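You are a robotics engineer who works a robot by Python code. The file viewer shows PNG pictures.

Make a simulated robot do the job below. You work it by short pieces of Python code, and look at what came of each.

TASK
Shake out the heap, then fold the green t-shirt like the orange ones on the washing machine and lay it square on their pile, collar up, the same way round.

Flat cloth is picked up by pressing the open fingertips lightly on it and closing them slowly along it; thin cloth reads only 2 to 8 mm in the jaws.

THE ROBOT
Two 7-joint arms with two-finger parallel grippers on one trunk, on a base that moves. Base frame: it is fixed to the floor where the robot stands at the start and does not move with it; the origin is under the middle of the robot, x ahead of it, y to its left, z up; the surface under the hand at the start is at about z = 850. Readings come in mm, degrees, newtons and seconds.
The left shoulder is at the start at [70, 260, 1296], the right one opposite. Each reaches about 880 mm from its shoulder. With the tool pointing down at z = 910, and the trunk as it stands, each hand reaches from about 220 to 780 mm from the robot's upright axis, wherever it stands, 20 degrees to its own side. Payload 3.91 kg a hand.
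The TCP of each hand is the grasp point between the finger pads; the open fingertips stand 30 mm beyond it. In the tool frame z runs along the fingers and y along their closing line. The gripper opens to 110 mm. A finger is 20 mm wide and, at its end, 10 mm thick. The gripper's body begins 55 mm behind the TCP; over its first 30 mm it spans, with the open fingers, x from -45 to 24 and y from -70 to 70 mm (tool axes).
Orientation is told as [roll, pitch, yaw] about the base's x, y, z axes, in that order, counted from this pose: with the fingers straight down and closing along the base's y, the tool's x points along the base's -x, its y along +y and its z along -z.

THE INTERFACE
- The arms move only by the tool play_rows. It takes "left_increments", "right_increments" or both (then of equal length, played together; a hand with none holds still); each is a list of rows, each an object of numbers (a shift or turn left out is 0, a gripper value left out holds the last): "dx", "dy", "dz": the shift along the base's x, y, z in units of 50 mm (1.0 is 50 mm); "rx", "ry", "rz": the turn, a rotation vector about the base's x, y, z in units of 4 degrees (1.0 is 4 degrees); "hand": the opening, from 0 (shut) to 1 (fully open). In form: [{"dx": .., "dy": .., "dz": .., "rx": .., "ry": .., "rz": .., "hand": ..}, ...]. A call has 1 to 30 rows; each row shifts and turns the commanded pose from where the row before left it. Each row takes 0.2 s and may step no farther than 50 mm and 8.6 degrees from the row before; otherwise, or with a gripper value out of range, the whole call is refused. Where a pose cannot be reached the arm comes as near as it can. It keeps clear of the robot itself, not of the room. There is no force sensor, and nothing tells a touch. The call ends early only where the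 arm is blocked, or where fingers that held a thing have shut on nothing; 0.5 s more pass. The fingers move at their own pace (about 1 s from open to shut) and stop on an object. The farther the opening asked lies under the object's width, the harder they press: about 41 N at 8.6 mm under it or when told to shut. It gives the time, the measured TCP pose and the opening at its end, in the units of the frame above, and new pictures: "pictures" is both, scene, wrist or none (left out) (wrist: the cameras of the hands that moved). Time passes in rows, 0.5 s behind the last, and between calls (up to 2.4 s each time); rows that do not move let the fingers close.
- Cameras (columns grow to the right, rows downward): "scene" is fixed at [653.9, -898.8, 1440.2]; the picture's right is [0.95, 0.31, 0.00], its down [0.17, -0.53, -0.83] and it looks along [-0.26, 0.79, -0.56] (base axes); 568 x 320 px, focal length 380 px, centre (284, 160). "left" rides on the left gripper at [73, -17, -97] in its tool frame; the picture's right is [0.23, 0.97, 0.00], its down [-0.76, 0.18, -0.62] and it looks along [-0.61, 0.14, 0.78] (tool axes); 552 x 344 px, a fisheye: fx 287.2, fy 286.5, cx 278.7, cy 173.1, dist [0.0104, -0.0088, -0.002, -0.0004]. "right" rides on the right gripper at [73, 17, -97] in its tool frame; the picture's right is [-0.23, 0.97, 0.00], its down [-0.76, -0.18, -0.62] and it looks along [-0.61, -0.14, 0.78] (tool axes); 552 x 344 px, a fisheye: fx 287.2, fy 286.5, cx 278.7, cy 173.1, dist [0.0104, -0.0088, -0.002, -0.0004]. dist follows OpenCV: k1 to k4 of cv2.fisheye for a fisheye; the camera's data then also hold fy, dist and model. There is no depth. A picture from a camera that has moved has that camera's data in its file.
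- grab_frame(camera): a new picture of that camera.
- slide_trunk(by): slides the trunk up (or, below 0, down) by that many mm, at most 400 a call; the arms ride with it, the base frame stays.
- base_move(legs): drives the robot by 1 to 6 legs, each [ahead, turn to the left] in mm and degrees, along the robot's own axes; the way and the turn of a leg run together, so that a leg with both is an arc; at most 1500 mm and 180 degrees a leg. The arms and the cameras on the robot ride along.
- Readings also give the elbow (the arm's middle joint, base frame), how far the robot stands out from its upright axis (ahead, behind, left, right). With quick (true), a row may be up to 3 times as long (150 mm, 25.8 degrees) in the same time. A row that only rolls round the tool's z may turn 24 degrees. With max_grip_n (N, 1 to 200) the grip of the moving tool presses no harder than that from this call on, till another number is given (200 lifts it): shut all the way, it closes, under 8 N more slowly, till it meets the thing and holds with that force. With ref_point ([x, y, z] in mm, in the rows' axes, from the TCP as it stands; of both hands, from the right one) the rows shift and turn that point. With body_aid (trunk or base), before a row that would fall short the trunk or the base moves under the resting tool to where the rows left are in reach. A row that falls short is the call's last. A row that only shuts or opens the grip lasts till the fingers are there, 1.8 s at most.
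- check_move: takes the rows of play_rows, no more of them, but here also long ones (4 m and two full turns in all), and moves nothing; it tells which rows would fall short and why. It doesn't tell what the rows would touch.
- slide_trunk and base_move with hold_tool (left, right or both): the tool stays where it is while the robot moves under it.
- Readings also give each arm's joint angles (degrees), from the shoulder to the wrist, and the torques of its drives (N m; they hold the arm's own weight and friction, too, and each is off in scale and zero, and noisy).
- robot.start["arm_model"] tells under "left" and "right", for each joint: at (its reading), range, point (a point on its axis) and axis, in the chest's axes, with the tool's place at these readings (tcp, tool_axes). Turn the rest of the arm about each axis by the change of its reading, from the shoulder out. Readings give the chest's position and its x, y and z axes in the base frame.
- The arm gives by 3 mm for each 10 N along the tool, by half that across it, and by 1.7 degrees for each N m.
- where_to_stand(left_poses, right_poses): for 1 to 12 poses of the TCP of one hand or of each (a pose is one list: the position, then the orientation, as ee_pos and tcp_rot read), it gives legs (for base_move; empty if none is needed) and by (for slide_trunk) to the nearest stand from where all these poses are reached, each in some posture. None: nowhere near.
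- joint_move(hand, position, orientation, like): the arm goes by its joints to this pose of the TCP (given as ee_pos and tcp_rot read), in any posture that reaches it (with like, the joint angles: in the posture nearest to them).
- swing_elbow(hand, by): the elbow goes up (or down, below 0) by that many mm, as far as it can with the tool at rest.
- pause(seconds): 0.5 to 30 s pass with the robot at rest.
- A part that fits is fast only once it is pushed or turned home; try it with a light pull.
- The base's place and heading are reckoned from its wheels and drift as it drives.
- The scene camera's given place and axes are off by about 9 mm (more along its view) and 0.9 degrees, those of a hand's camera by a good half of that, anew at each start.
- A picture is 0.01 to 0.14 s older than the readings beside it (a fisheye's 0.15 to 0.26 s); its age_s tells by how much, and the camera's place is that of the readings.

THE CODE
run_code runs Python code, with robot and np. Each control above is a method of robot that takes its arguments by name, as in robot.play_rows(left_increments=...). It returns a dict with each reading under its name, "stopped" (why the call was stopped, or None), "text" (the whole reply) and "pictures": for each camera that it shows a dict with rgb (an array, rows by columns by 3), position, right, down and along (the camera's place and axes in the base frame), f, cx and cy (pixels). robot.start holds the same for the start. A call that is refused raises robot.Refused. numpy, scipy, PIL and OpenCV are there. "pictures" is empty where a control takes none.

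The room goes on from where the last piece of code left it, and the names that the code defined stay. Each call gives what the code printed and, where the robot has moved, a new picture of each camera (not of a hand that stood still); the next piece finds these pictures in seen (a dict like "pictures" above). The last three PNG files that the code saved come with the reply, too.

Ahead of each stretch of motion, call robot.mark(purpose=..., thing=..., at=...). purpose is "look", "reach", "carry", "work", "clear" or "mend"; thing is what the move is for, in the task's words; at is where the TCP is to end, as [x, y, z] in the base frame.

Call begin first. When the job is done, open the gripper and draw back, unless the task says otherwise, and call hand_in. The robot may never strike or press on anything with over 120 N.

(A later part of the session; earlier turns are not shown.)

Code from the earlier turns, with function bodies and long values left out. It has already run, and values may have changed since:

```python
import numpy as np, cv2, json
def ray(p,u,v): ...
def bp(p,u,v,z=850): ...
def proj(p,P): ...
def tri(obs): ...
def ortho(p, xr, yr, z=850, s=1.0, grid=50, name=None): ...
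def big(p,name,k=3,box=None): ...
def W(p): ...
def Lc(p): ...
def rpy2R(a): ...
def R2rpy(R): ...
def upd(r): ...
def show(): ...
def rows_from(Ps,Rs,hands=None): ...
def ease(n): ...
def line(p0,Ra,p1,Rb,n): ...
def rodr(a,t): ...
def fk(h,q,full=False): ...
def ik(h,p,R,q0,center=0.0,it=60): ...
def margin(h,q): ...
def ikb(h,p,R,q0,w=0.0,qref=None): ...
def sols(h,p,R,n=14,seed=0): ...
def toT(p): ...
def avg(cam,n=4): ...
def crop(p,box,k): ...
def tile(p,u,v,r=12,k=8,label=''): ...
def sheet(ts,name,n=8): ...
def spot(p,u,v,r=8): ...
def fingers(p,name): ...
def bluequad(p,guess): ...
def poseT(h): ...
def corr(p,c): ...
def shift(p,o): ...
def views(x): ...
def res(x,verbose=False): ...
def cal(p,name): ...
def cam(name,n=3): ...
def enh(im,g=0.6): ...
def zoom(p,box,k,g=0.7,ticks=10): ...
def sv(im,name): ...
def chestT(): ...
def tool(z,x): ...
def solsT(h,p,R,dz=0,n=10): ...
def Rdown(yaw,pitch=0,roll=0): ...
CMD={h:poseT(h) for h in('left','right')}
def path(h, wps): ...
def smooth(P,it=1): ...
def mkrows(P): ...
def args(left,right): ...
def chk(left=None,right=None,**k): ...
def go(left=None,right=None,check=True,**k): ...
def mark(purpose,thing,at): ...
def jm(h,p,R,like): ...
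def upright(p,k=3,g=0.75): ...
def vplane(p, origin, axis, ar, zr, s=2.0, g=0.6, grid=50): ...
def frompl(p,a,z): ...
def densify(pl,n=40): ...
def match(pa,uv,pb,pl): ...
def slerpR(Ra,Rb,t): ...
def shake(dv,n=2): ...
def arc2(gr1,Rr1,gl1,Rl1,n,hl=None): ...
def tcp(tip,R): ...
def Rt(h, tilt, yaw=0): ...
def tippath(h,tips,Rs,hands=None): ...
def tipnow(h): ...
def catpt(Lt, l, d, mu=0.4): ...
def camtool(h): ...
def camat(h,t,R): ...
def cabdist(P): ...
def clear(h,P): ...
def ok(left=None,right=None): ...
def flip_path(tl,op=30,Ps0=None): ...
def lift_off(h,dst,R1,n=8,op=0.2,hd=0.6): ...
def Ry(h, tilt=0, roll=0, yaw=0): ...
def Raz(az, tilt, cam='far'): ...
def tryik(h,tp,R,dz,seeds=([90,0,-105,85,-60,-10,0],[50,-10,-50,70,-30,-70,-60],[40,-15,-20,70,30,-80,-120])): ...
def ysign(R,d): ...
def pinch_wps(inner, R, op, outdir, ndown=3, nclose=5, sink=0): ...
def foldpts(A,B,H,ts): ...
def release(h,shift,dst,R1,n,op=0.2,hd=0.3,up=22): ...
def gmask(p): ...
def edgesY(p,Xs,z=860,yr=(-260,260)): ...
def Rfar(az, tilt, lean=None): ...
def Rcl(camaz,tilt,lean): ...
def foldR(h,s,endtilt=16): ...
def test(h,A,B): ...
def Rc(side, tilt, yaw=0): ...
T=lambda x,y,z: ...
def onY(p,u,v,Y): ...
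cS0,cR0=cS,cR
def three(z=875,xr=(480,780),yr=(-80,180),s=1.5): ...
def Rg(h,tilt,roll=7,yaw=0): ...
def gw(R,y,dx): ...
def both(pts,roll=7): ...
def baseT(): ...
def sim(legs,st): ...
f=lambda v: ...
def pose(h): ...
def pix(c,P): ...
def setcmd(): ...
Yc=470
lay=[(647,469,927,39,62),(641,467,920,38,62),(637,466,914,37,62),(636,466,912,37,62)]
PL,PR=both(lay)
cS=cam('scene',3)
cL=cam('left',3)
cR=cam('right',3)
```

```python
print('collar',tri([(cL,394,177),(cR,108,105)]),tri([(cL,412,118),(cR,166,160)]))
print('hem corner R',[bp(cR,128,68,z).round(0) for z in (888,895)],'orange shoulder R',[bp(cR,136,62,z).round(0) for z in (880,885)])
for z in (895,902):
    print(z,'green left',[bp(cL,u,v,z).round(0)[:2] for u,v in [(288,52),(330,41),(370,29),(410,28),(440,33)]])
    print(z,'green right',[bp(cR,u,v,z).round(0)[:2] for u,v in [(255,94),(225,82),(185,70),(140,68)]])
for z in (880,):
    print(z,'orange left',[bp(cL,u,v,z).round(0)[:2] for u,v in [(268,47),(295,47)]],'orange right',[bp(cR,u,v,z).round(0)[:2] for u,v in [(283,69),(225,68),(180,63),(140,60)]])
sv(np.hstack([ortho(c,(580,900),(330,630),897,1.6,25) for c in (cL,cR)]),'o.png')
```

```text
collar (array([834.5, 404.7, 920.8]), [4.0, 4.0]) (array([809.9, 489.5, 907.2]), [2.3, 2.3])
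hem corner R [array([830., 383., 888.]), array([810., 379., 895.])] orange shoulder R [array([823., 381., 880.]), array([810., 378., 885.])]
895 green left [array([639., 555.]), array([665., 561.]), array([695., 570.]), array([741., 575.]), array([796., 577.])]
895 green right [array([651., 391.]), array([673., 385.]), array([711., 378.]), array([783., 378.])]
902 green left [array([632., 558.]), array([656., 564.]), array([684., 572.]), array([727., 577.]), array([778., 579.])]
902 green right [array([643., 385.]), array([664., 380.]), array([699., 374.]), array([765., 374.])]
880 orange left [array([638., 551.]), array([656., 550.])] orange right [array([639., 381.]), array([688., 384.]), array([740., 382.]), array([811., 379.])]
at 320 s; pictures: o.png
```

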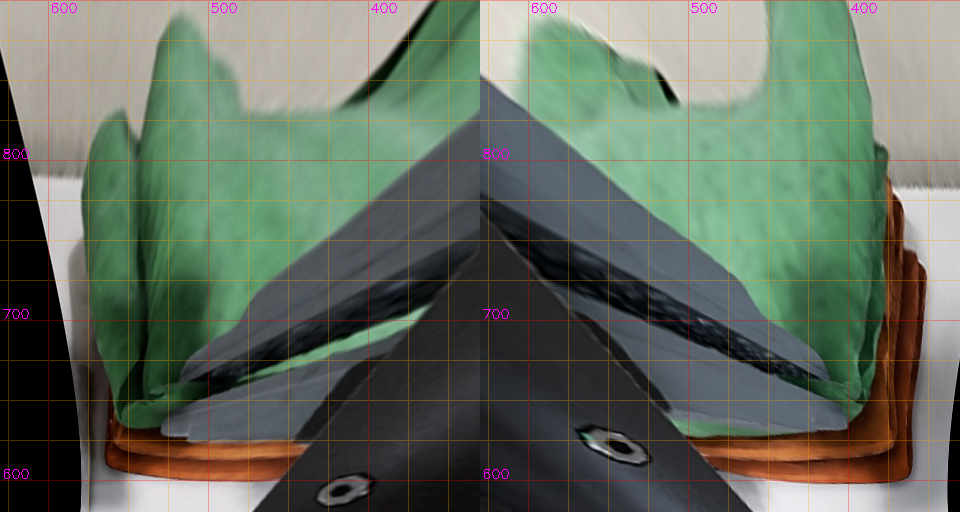

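```python
mark('clear','folded green t-shirt',[600,470,1040])
def rel(h,sg):
    p,R=CMD[h];R1=Rg(h,30)
    return path(h,[(None,None,1,0.22),(None,None,1),(p+[-12,0,22],R,1),(p+[-18,sg*10,55],R,1),(tcp(np.array([630,468+sg*95,1020.]),R1),R1,3,0.5)])
PL=rel('left',1);PR=rel('right',-1)
print(clear('left',PL).min(),clear('right',PR).min())
r=go(left=PL,right=PR)
cS=cam('scene',4);cL=cam('left',4);cR=cam('right',4)
sv(zoom(cS,(468,120,568,250),7,g=0.6),'s.png')
sv(np.hstack([ortho(c,(580,900),(330,630),905,1.8,25) for c in (cL,cR)]),'o.png')
```

```text
103.0 100.0
left at [ 615.8  565.8 1045.5] err [ 0.7 -0.9 -0.3] rot 0.3 gap 55.1 q [ 104.   10. -113.   91.  -56.  -14.   75.]
right at [ 612.6  368.  1046.6] err [-2.5 -1.3  0.8] rot 0.1 gap 55.4 q [ 107.   23. -116.  103.  -56.  -17.   79.]
at 322 s; pictures: scene, right, left, s.png, o.png
```

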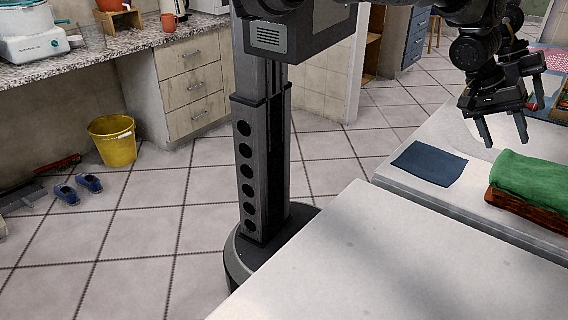

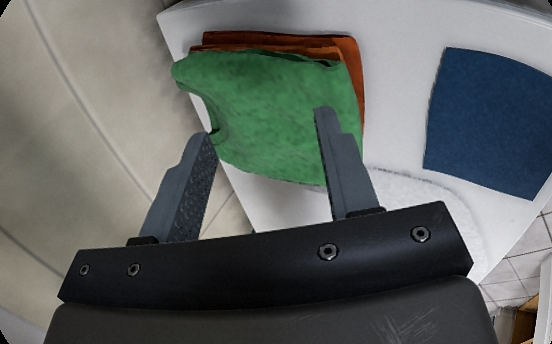

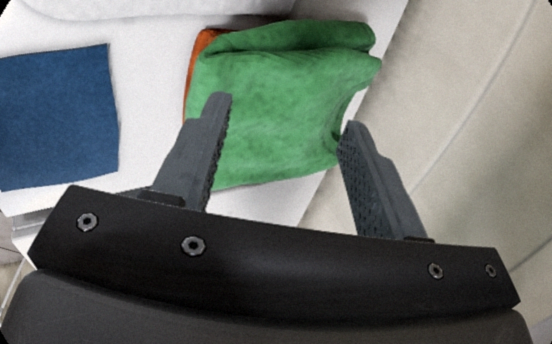

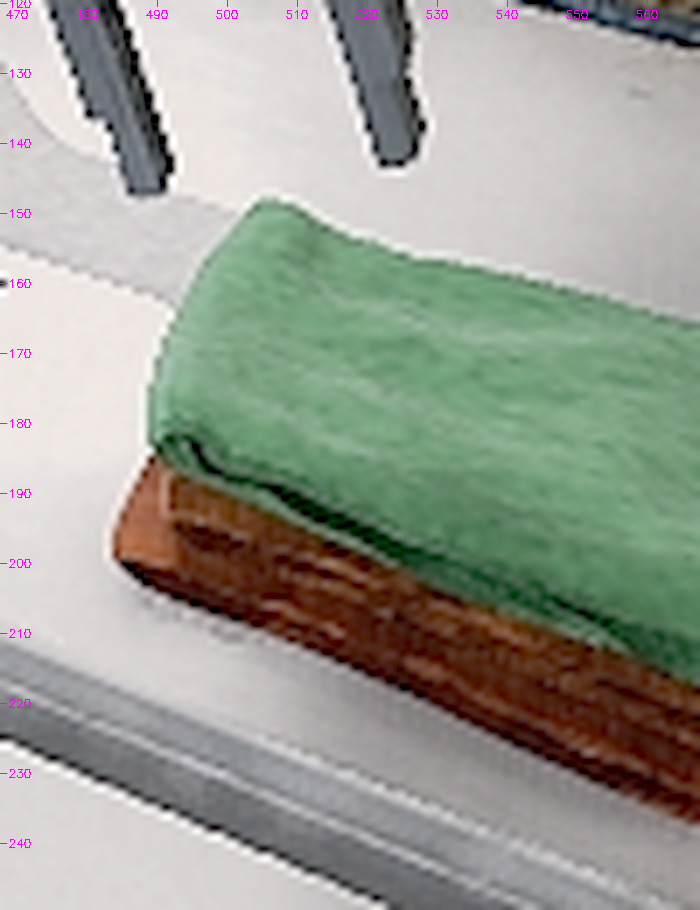

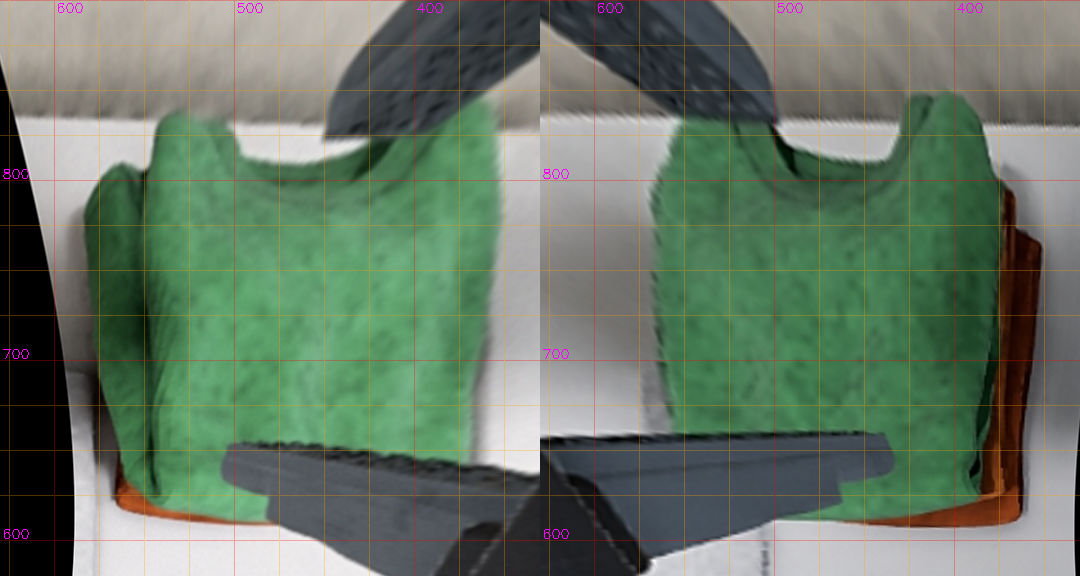

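```python
sv(zoom(cL,(175,0,400,200),5,g=0.6),'l.png');sv(zoom(cR,(160,20,385,200),5,g=0.6),'r.png')
print(cL['position'].round(),cR['position'].round())
for z in (885,895,905):
    print(z,[bp(cL,u,v,z).round(0)[:2] for u,v in [(215,37),(255,26),(300,19),(345,20),(368,24),(374,40)]])
```

```text
[ 557.  639. 1108.] [ 547.  283. 1111.]
885 [array([639., 551.]), array([674., 561.]), array([719., 571.]), array([775., 577.]), array([811., 577.]), array([831., 558.])]
895 [array([635., 555.]), array([669., 565.]), array([712., 574.]), array([765., 579.]), array([799., 580.]), array([819., 562.])]
905 [array([631., 559.]), array([664., 568.]), array([704., 577.]), array([755., 582.]), array([788., 582.]), array([807., 565.])]
at 322 s; pictures: l.png, r.png
```

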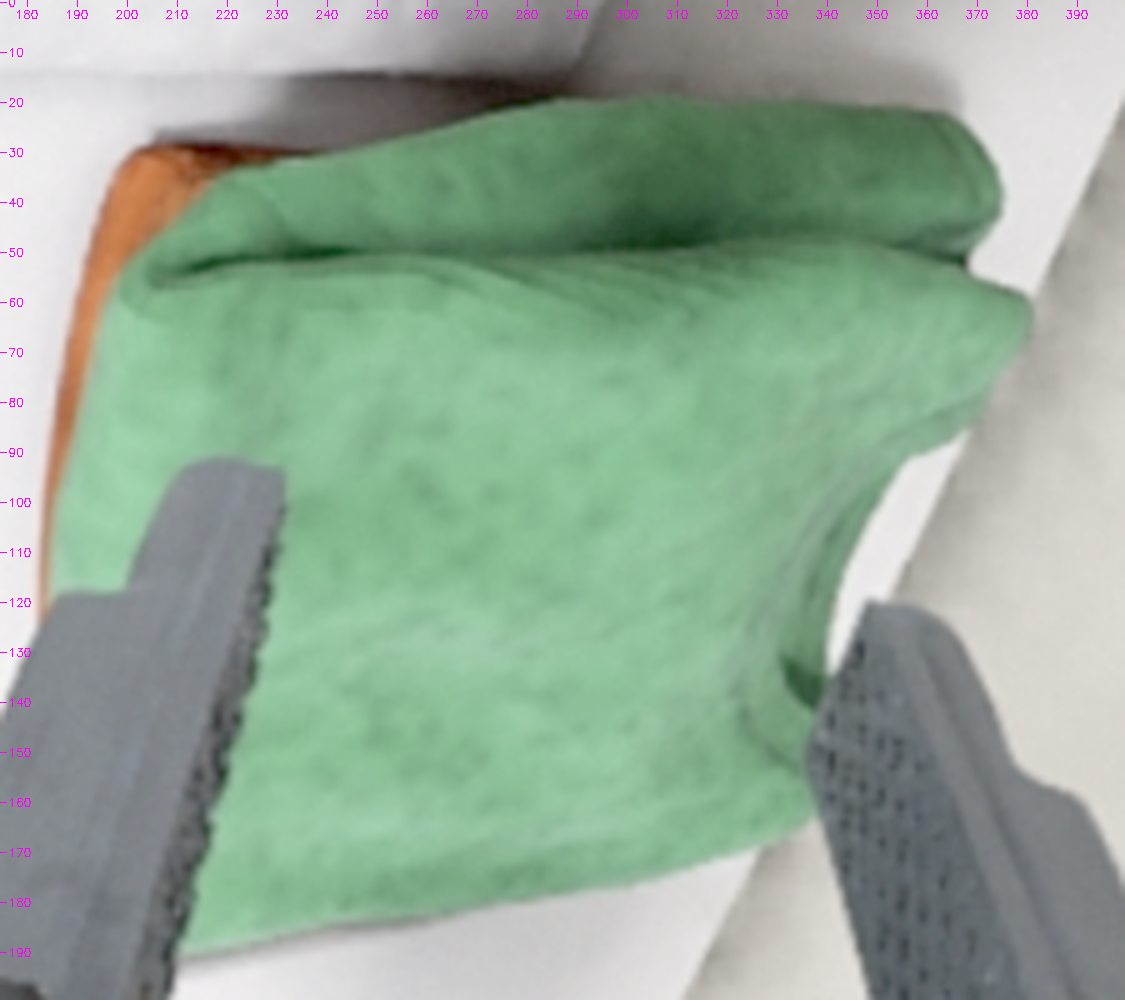

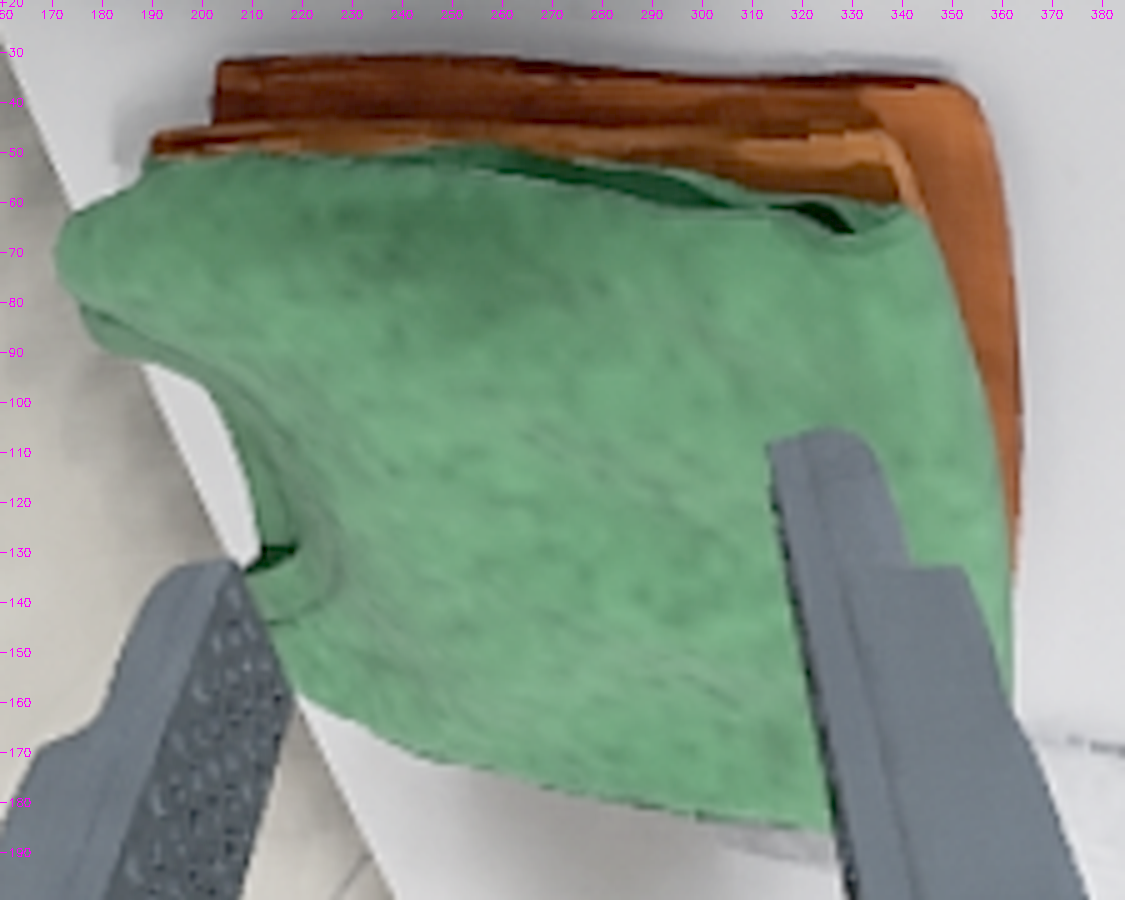

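```python
def body_pts(tip,R):
    p=tcp(np.array(tip,float),R);return np.array([p+R@[x,y,-55] for x in(-45,24) for y in(-70,70)]).round(0)
for caz,tilt,lean in ((65,40,-30),(65,44,-30),(65,48,-32)):
    Rk=Rfar(caz,tilt,lean)
    P=path('left',[(tcp(np.array([745,615,975.]),Rk),Rk,6,0.0),(tcp(np.array([765,606,902.]),Rk),Rk,3),(tcp(np.array([780,556,901.]),Rk),Rk,4)])
    print(caz,tilt,lean,Rk[:,2].round(2),clear('left',P).min());chk(P,None);print(body_pts([780,556,901],Rk))
```

```text
65 40 -30 [ 0.6 -0.3 -0.8] 104.0
CHECK: every row is in reach
[[ 664.  564.  924.]
 [ 762.  522. 1013.]
 [ 694.  626.  920.]
 [ 793.  583. 1010.]]
65 44 -30 [ 0.6 -0.3 -0.7] 104.0
CHECK: every row is in reach
[[ 662.  565.  916.]
 [ 755.  525. 1013.]
 [ 693.  627.  912.]
 [ 786.  587. 1009.]]
65 48 -32 [ 0.6 -0.4 -0.7] 104.0
CHECK: every row is in reach
[[ 662.  567.  910.]
 [ 750.  532. 1014.]
 [ 693.  628.  904.]
 [ 781.  593. 1007.]]
at 322 s; pictures: scene
```

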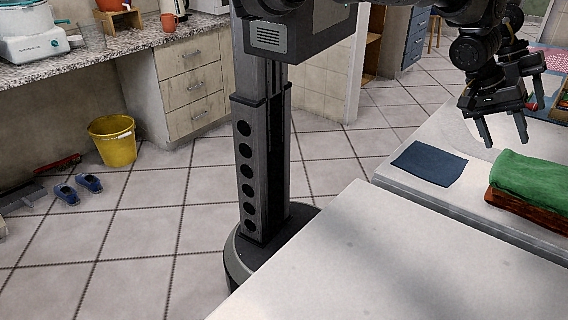

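```python
Rk=Rfar(65,40,-30)
K=lambda x,y,z:tcp(np.array([x,y,z],float),Rk)
mark('reach','left edge of the folded green t-shirt',list(K(768,604,902)))
P=smooth(path('left',[(K(748,612,965),Rk,6,0.0),(K(766,608,912),Rk,2),(K(768,603,901),Rk,1)]))
r=go(left=P)
mark('work','left edge of the folded green t-shirt',list(K(778,556,902)))
P=path('left',[(K(778,556,902),Rk,7)])
r=go(left=P)
cS=cam('scene',2);cL=cam('left',3);cR=cam('right',3)
sv(zoom(cL,(120,0,400,220),4,g=0.6),'l.png');sv(zoom(cR,(160,20,385,220),4,g=0.6),'r.png')
```

```text
left at [752.3 610.8 922.4] err [ 1.  -1.8 -1.6] rot 0.2 gap 0.0 q [  86.    8. -122.   50.  -22.    3.   27.]
left at [761.8 563.9 924.6] err [ 0.5 -1.7 -0.4] rot 0.2 gap 0.0 q [  84.   -0. -122.   41.  -25.    6.   28.]
at 326 s; pictures: scene, left, l.png, r.png
```

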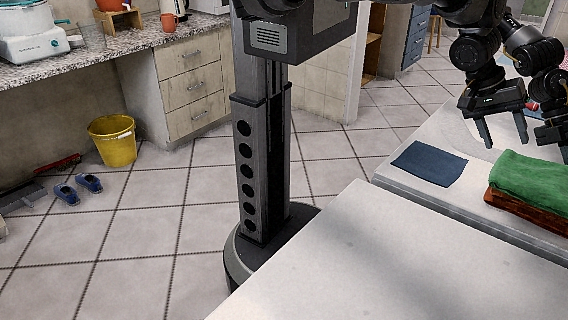

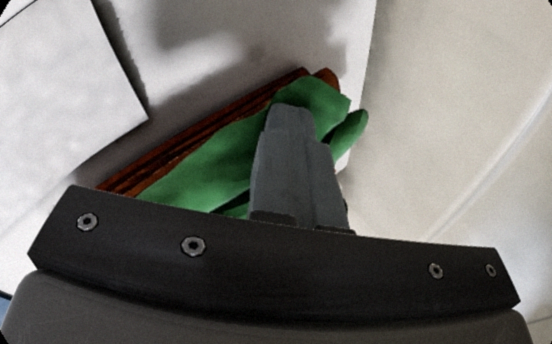

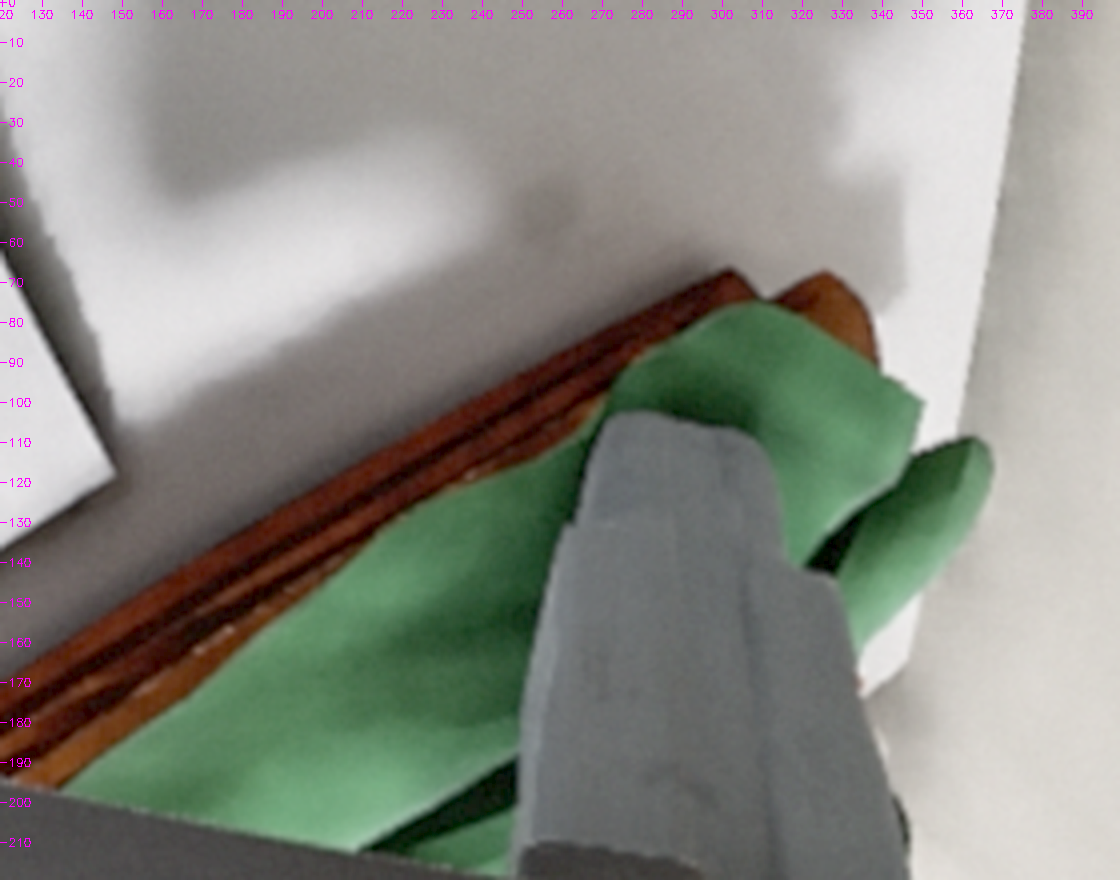

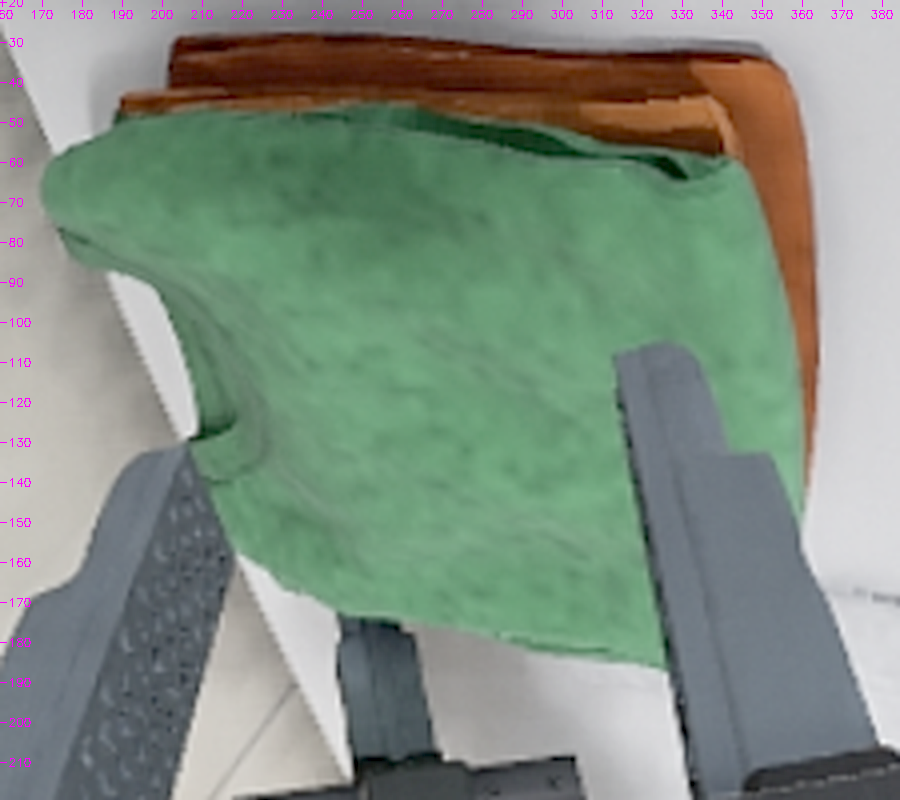

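```python
P=path('left',[(K(780,549,903),Rk,1),(K(781,545,903),Rk,1),(None,None,1)])
r=go(left=P)
mark('clear','folded green t-shirt',list(K(690,600,1000)))
Rk2=Rfar(80,32,-10)
P=smooth(path('left',[(K(775,565,904),Rk,2),(K(763,598,912),Rk,2),(K(735,605,955),Rk,2,0.15),(tcp(np.array([680,585,1010.]),Rk2),Rk2,4,0.7)]))
r=go(left=P)
cS=cam('scene',3);cL=cam('left',4);cR=cam('right',4)
sv(zoom(cL,(130,0,400,220),4,g=0.6),'l.png')
sv(np.hstack([ortho(c,(580,900),(330,630),898,1.8,25) for c in (cL,cR)]),'o.png')
```

```text
left at [764.8 553.4 925.7] err [ 0.5 -1.3 -0.3] rot 0.2 gap 0.0 q [  83.   -2. -122.   38.  -25.    7.   28.]
left at [ 664.6  585.7 1035.4] err [ 0.3 -2.  -0. ] rot 0.3 gap 76.7 q [ 103.    8. -116.   80.  -51.  -11.   60.]
at 330 s; pictures: scene, left, l.png, o.png
```

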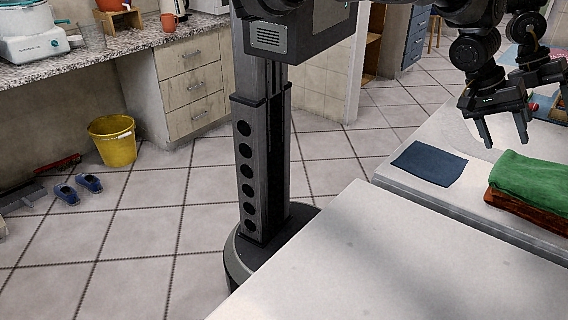

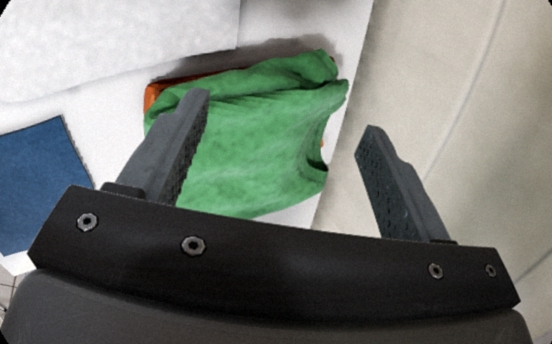

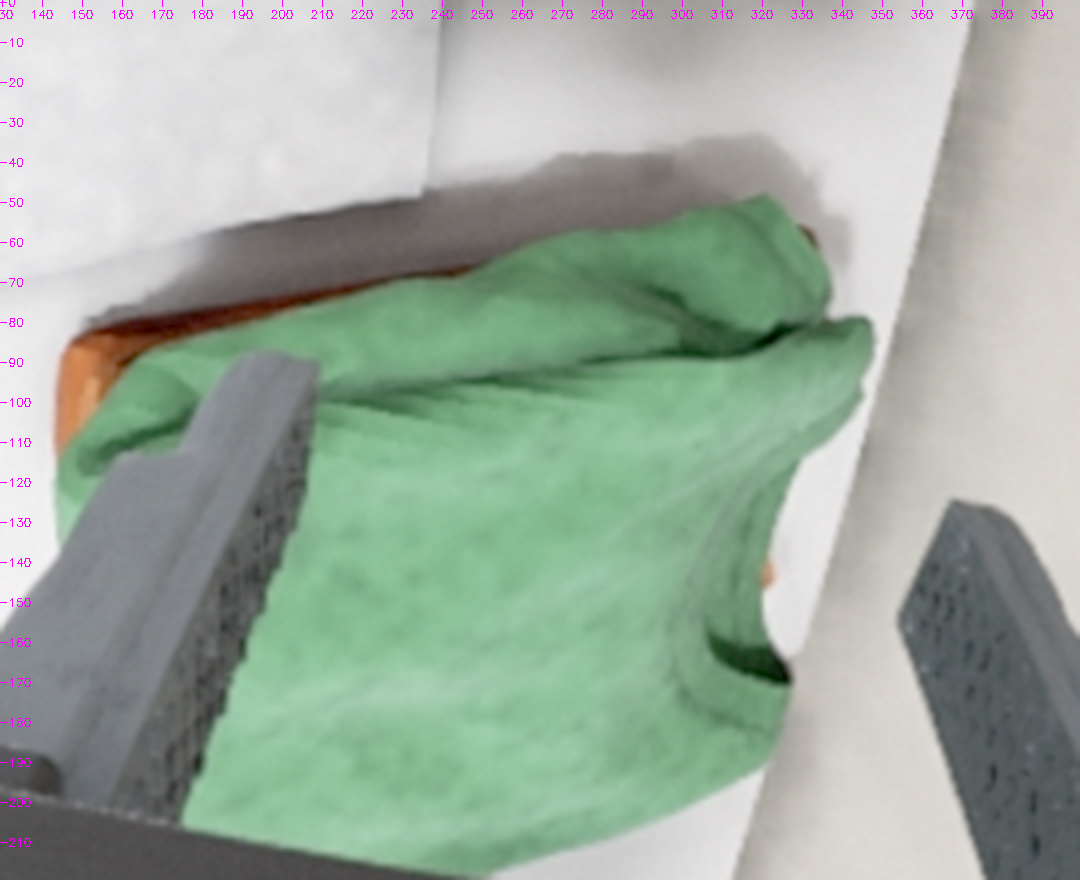

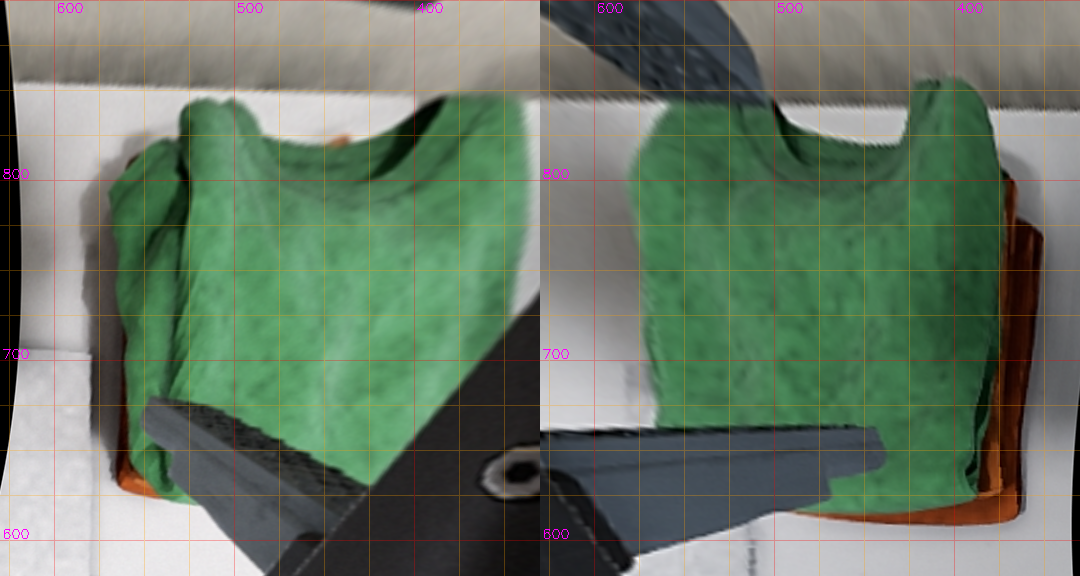

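```python
cLa,cRa=cL,cR
mark('clear','folded green t-shirt on the pile',[520,470,1090])
RLf=Rg('left',34);RRf=Rg('right',34)
PL=path('left',[(tcp(np.array([540,585,1060.]),RLf),RLf,6,1.0)]);PR=path('right',[(tcp(np.array([540,355,1060.]),RRf),RRf,6,1.0)])
print(clear('left',PL).min(),clear('right',PR).min())
r=go(left=PL,right=PR)
cS=cam('scene',5);cL=cam('left',5);cR=cam('right',5)
sv(np.hstack([zoom(cL,(220,0,440,190),3,g=0.6),zoom(cR,(110,10,330,200),3,g=0.6)]),'lr.png')
sv(np.hstack([ortho(c,(580,900),(330,630),905,1.8,25) for c in (cL,cR)]),'o.png')
sv(np.hstack([zoom(cS0,(380,120,568,250),3,g=0.7),zoom(cS,(380,120,568,250),3,g=0.7)]),'s.png')
```

```text
92.0 100.0
left at [ 524.5  587.  1083.5] err [ 1.1 -1.6 -1.2] rot 0.2 gap 110.2 q [ 111.   14. -110.  117.  -65.  -23.   96.]
right at [ 520.6  349.9 1084.9] err [-2.7 -1.5  0.2] rot 0.2 gap 110.2 q [ 116.   26. -117.  128.  -64.  -25.  100.]
at 332 s; pictures: scene, right, left, lr.png, o.png, s.png
```

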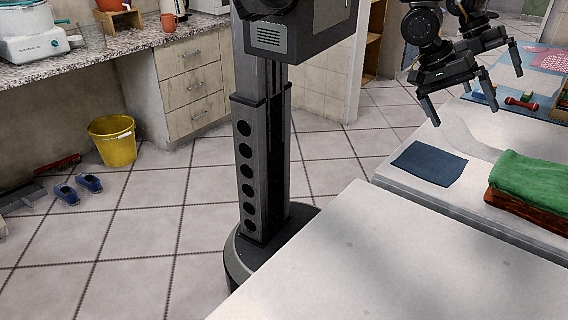

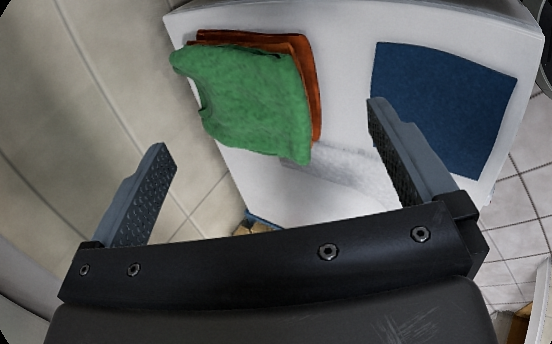

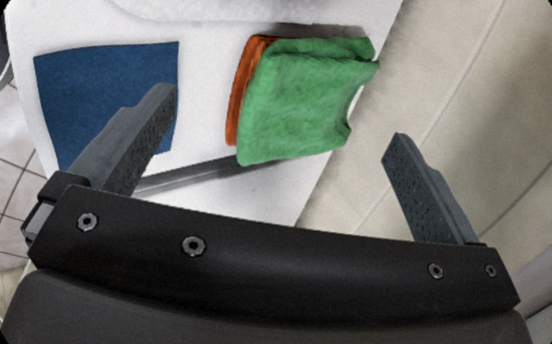

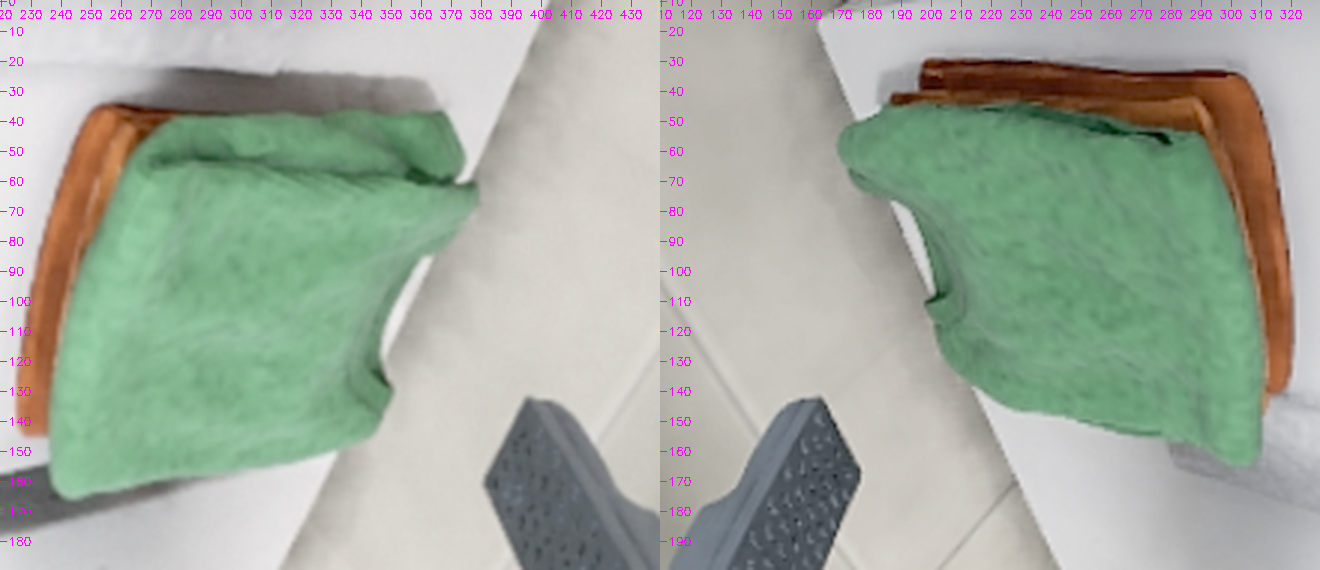

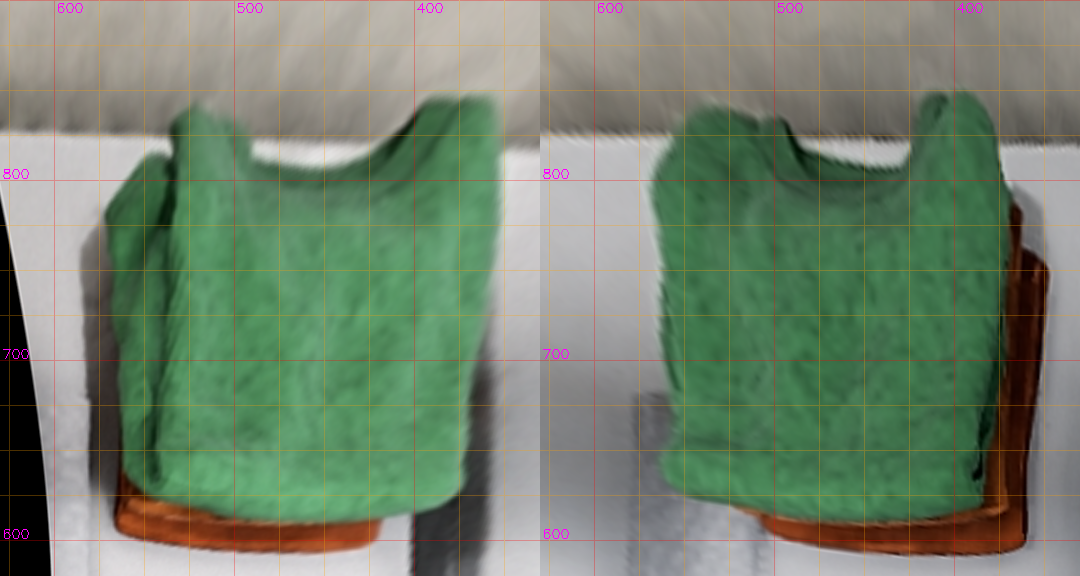

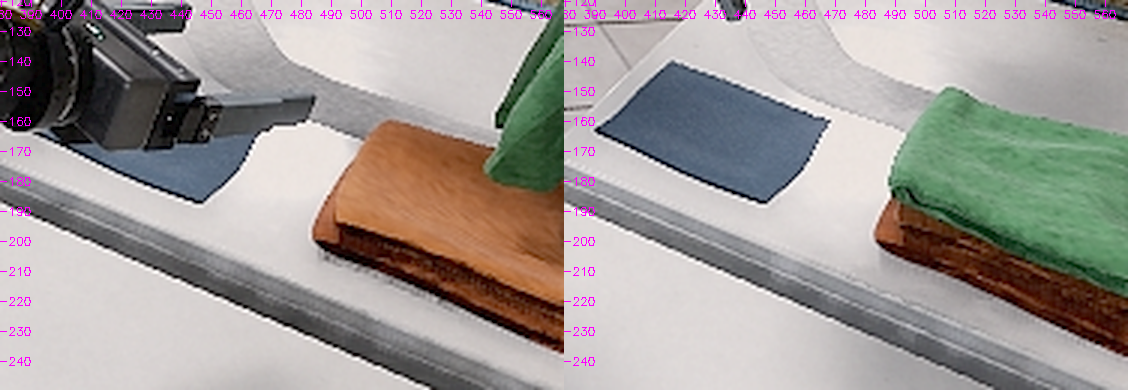

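```python
print('collar corners',tri([(cL,350,130),(cR,173,59)]),tri([(cL,368,78),(cR,199,102)]))
print('fold ends',tri([(cL,241,162),(cR,288,48)]),tri([(cL,266,52),(cR,305,160)]))
for c in (cL,cR): print(edgesY(c,[650,700,750,790],z=903,yr=(330,620)))
```

```text
collar corners (array([841.4, 393.1, 903.3]), [1.5, 1.5]) (array([849.8, 491.7, 886.4]), [1.7, 1.7])
fold ends (array([625.5, 379.6, 901.1]), [2.2, 2.2]) (array([628.7, 546.4, 907. ]), [1.8, 1.8])
[(650, 561.0, 368.0), (700, 563.5, 362.0), (750, 566.5, 355.5), (790, 568.5, 350.5)]
[(650, 565.5, 383.5), (700, 564.0, 374.0), (750, 565.0, 373.5), (790, 569.0, 369.5)]
at 332 s; pictures: none, as the robot has not moved
```

Request:
hand_in()

```text
Handed in.
```

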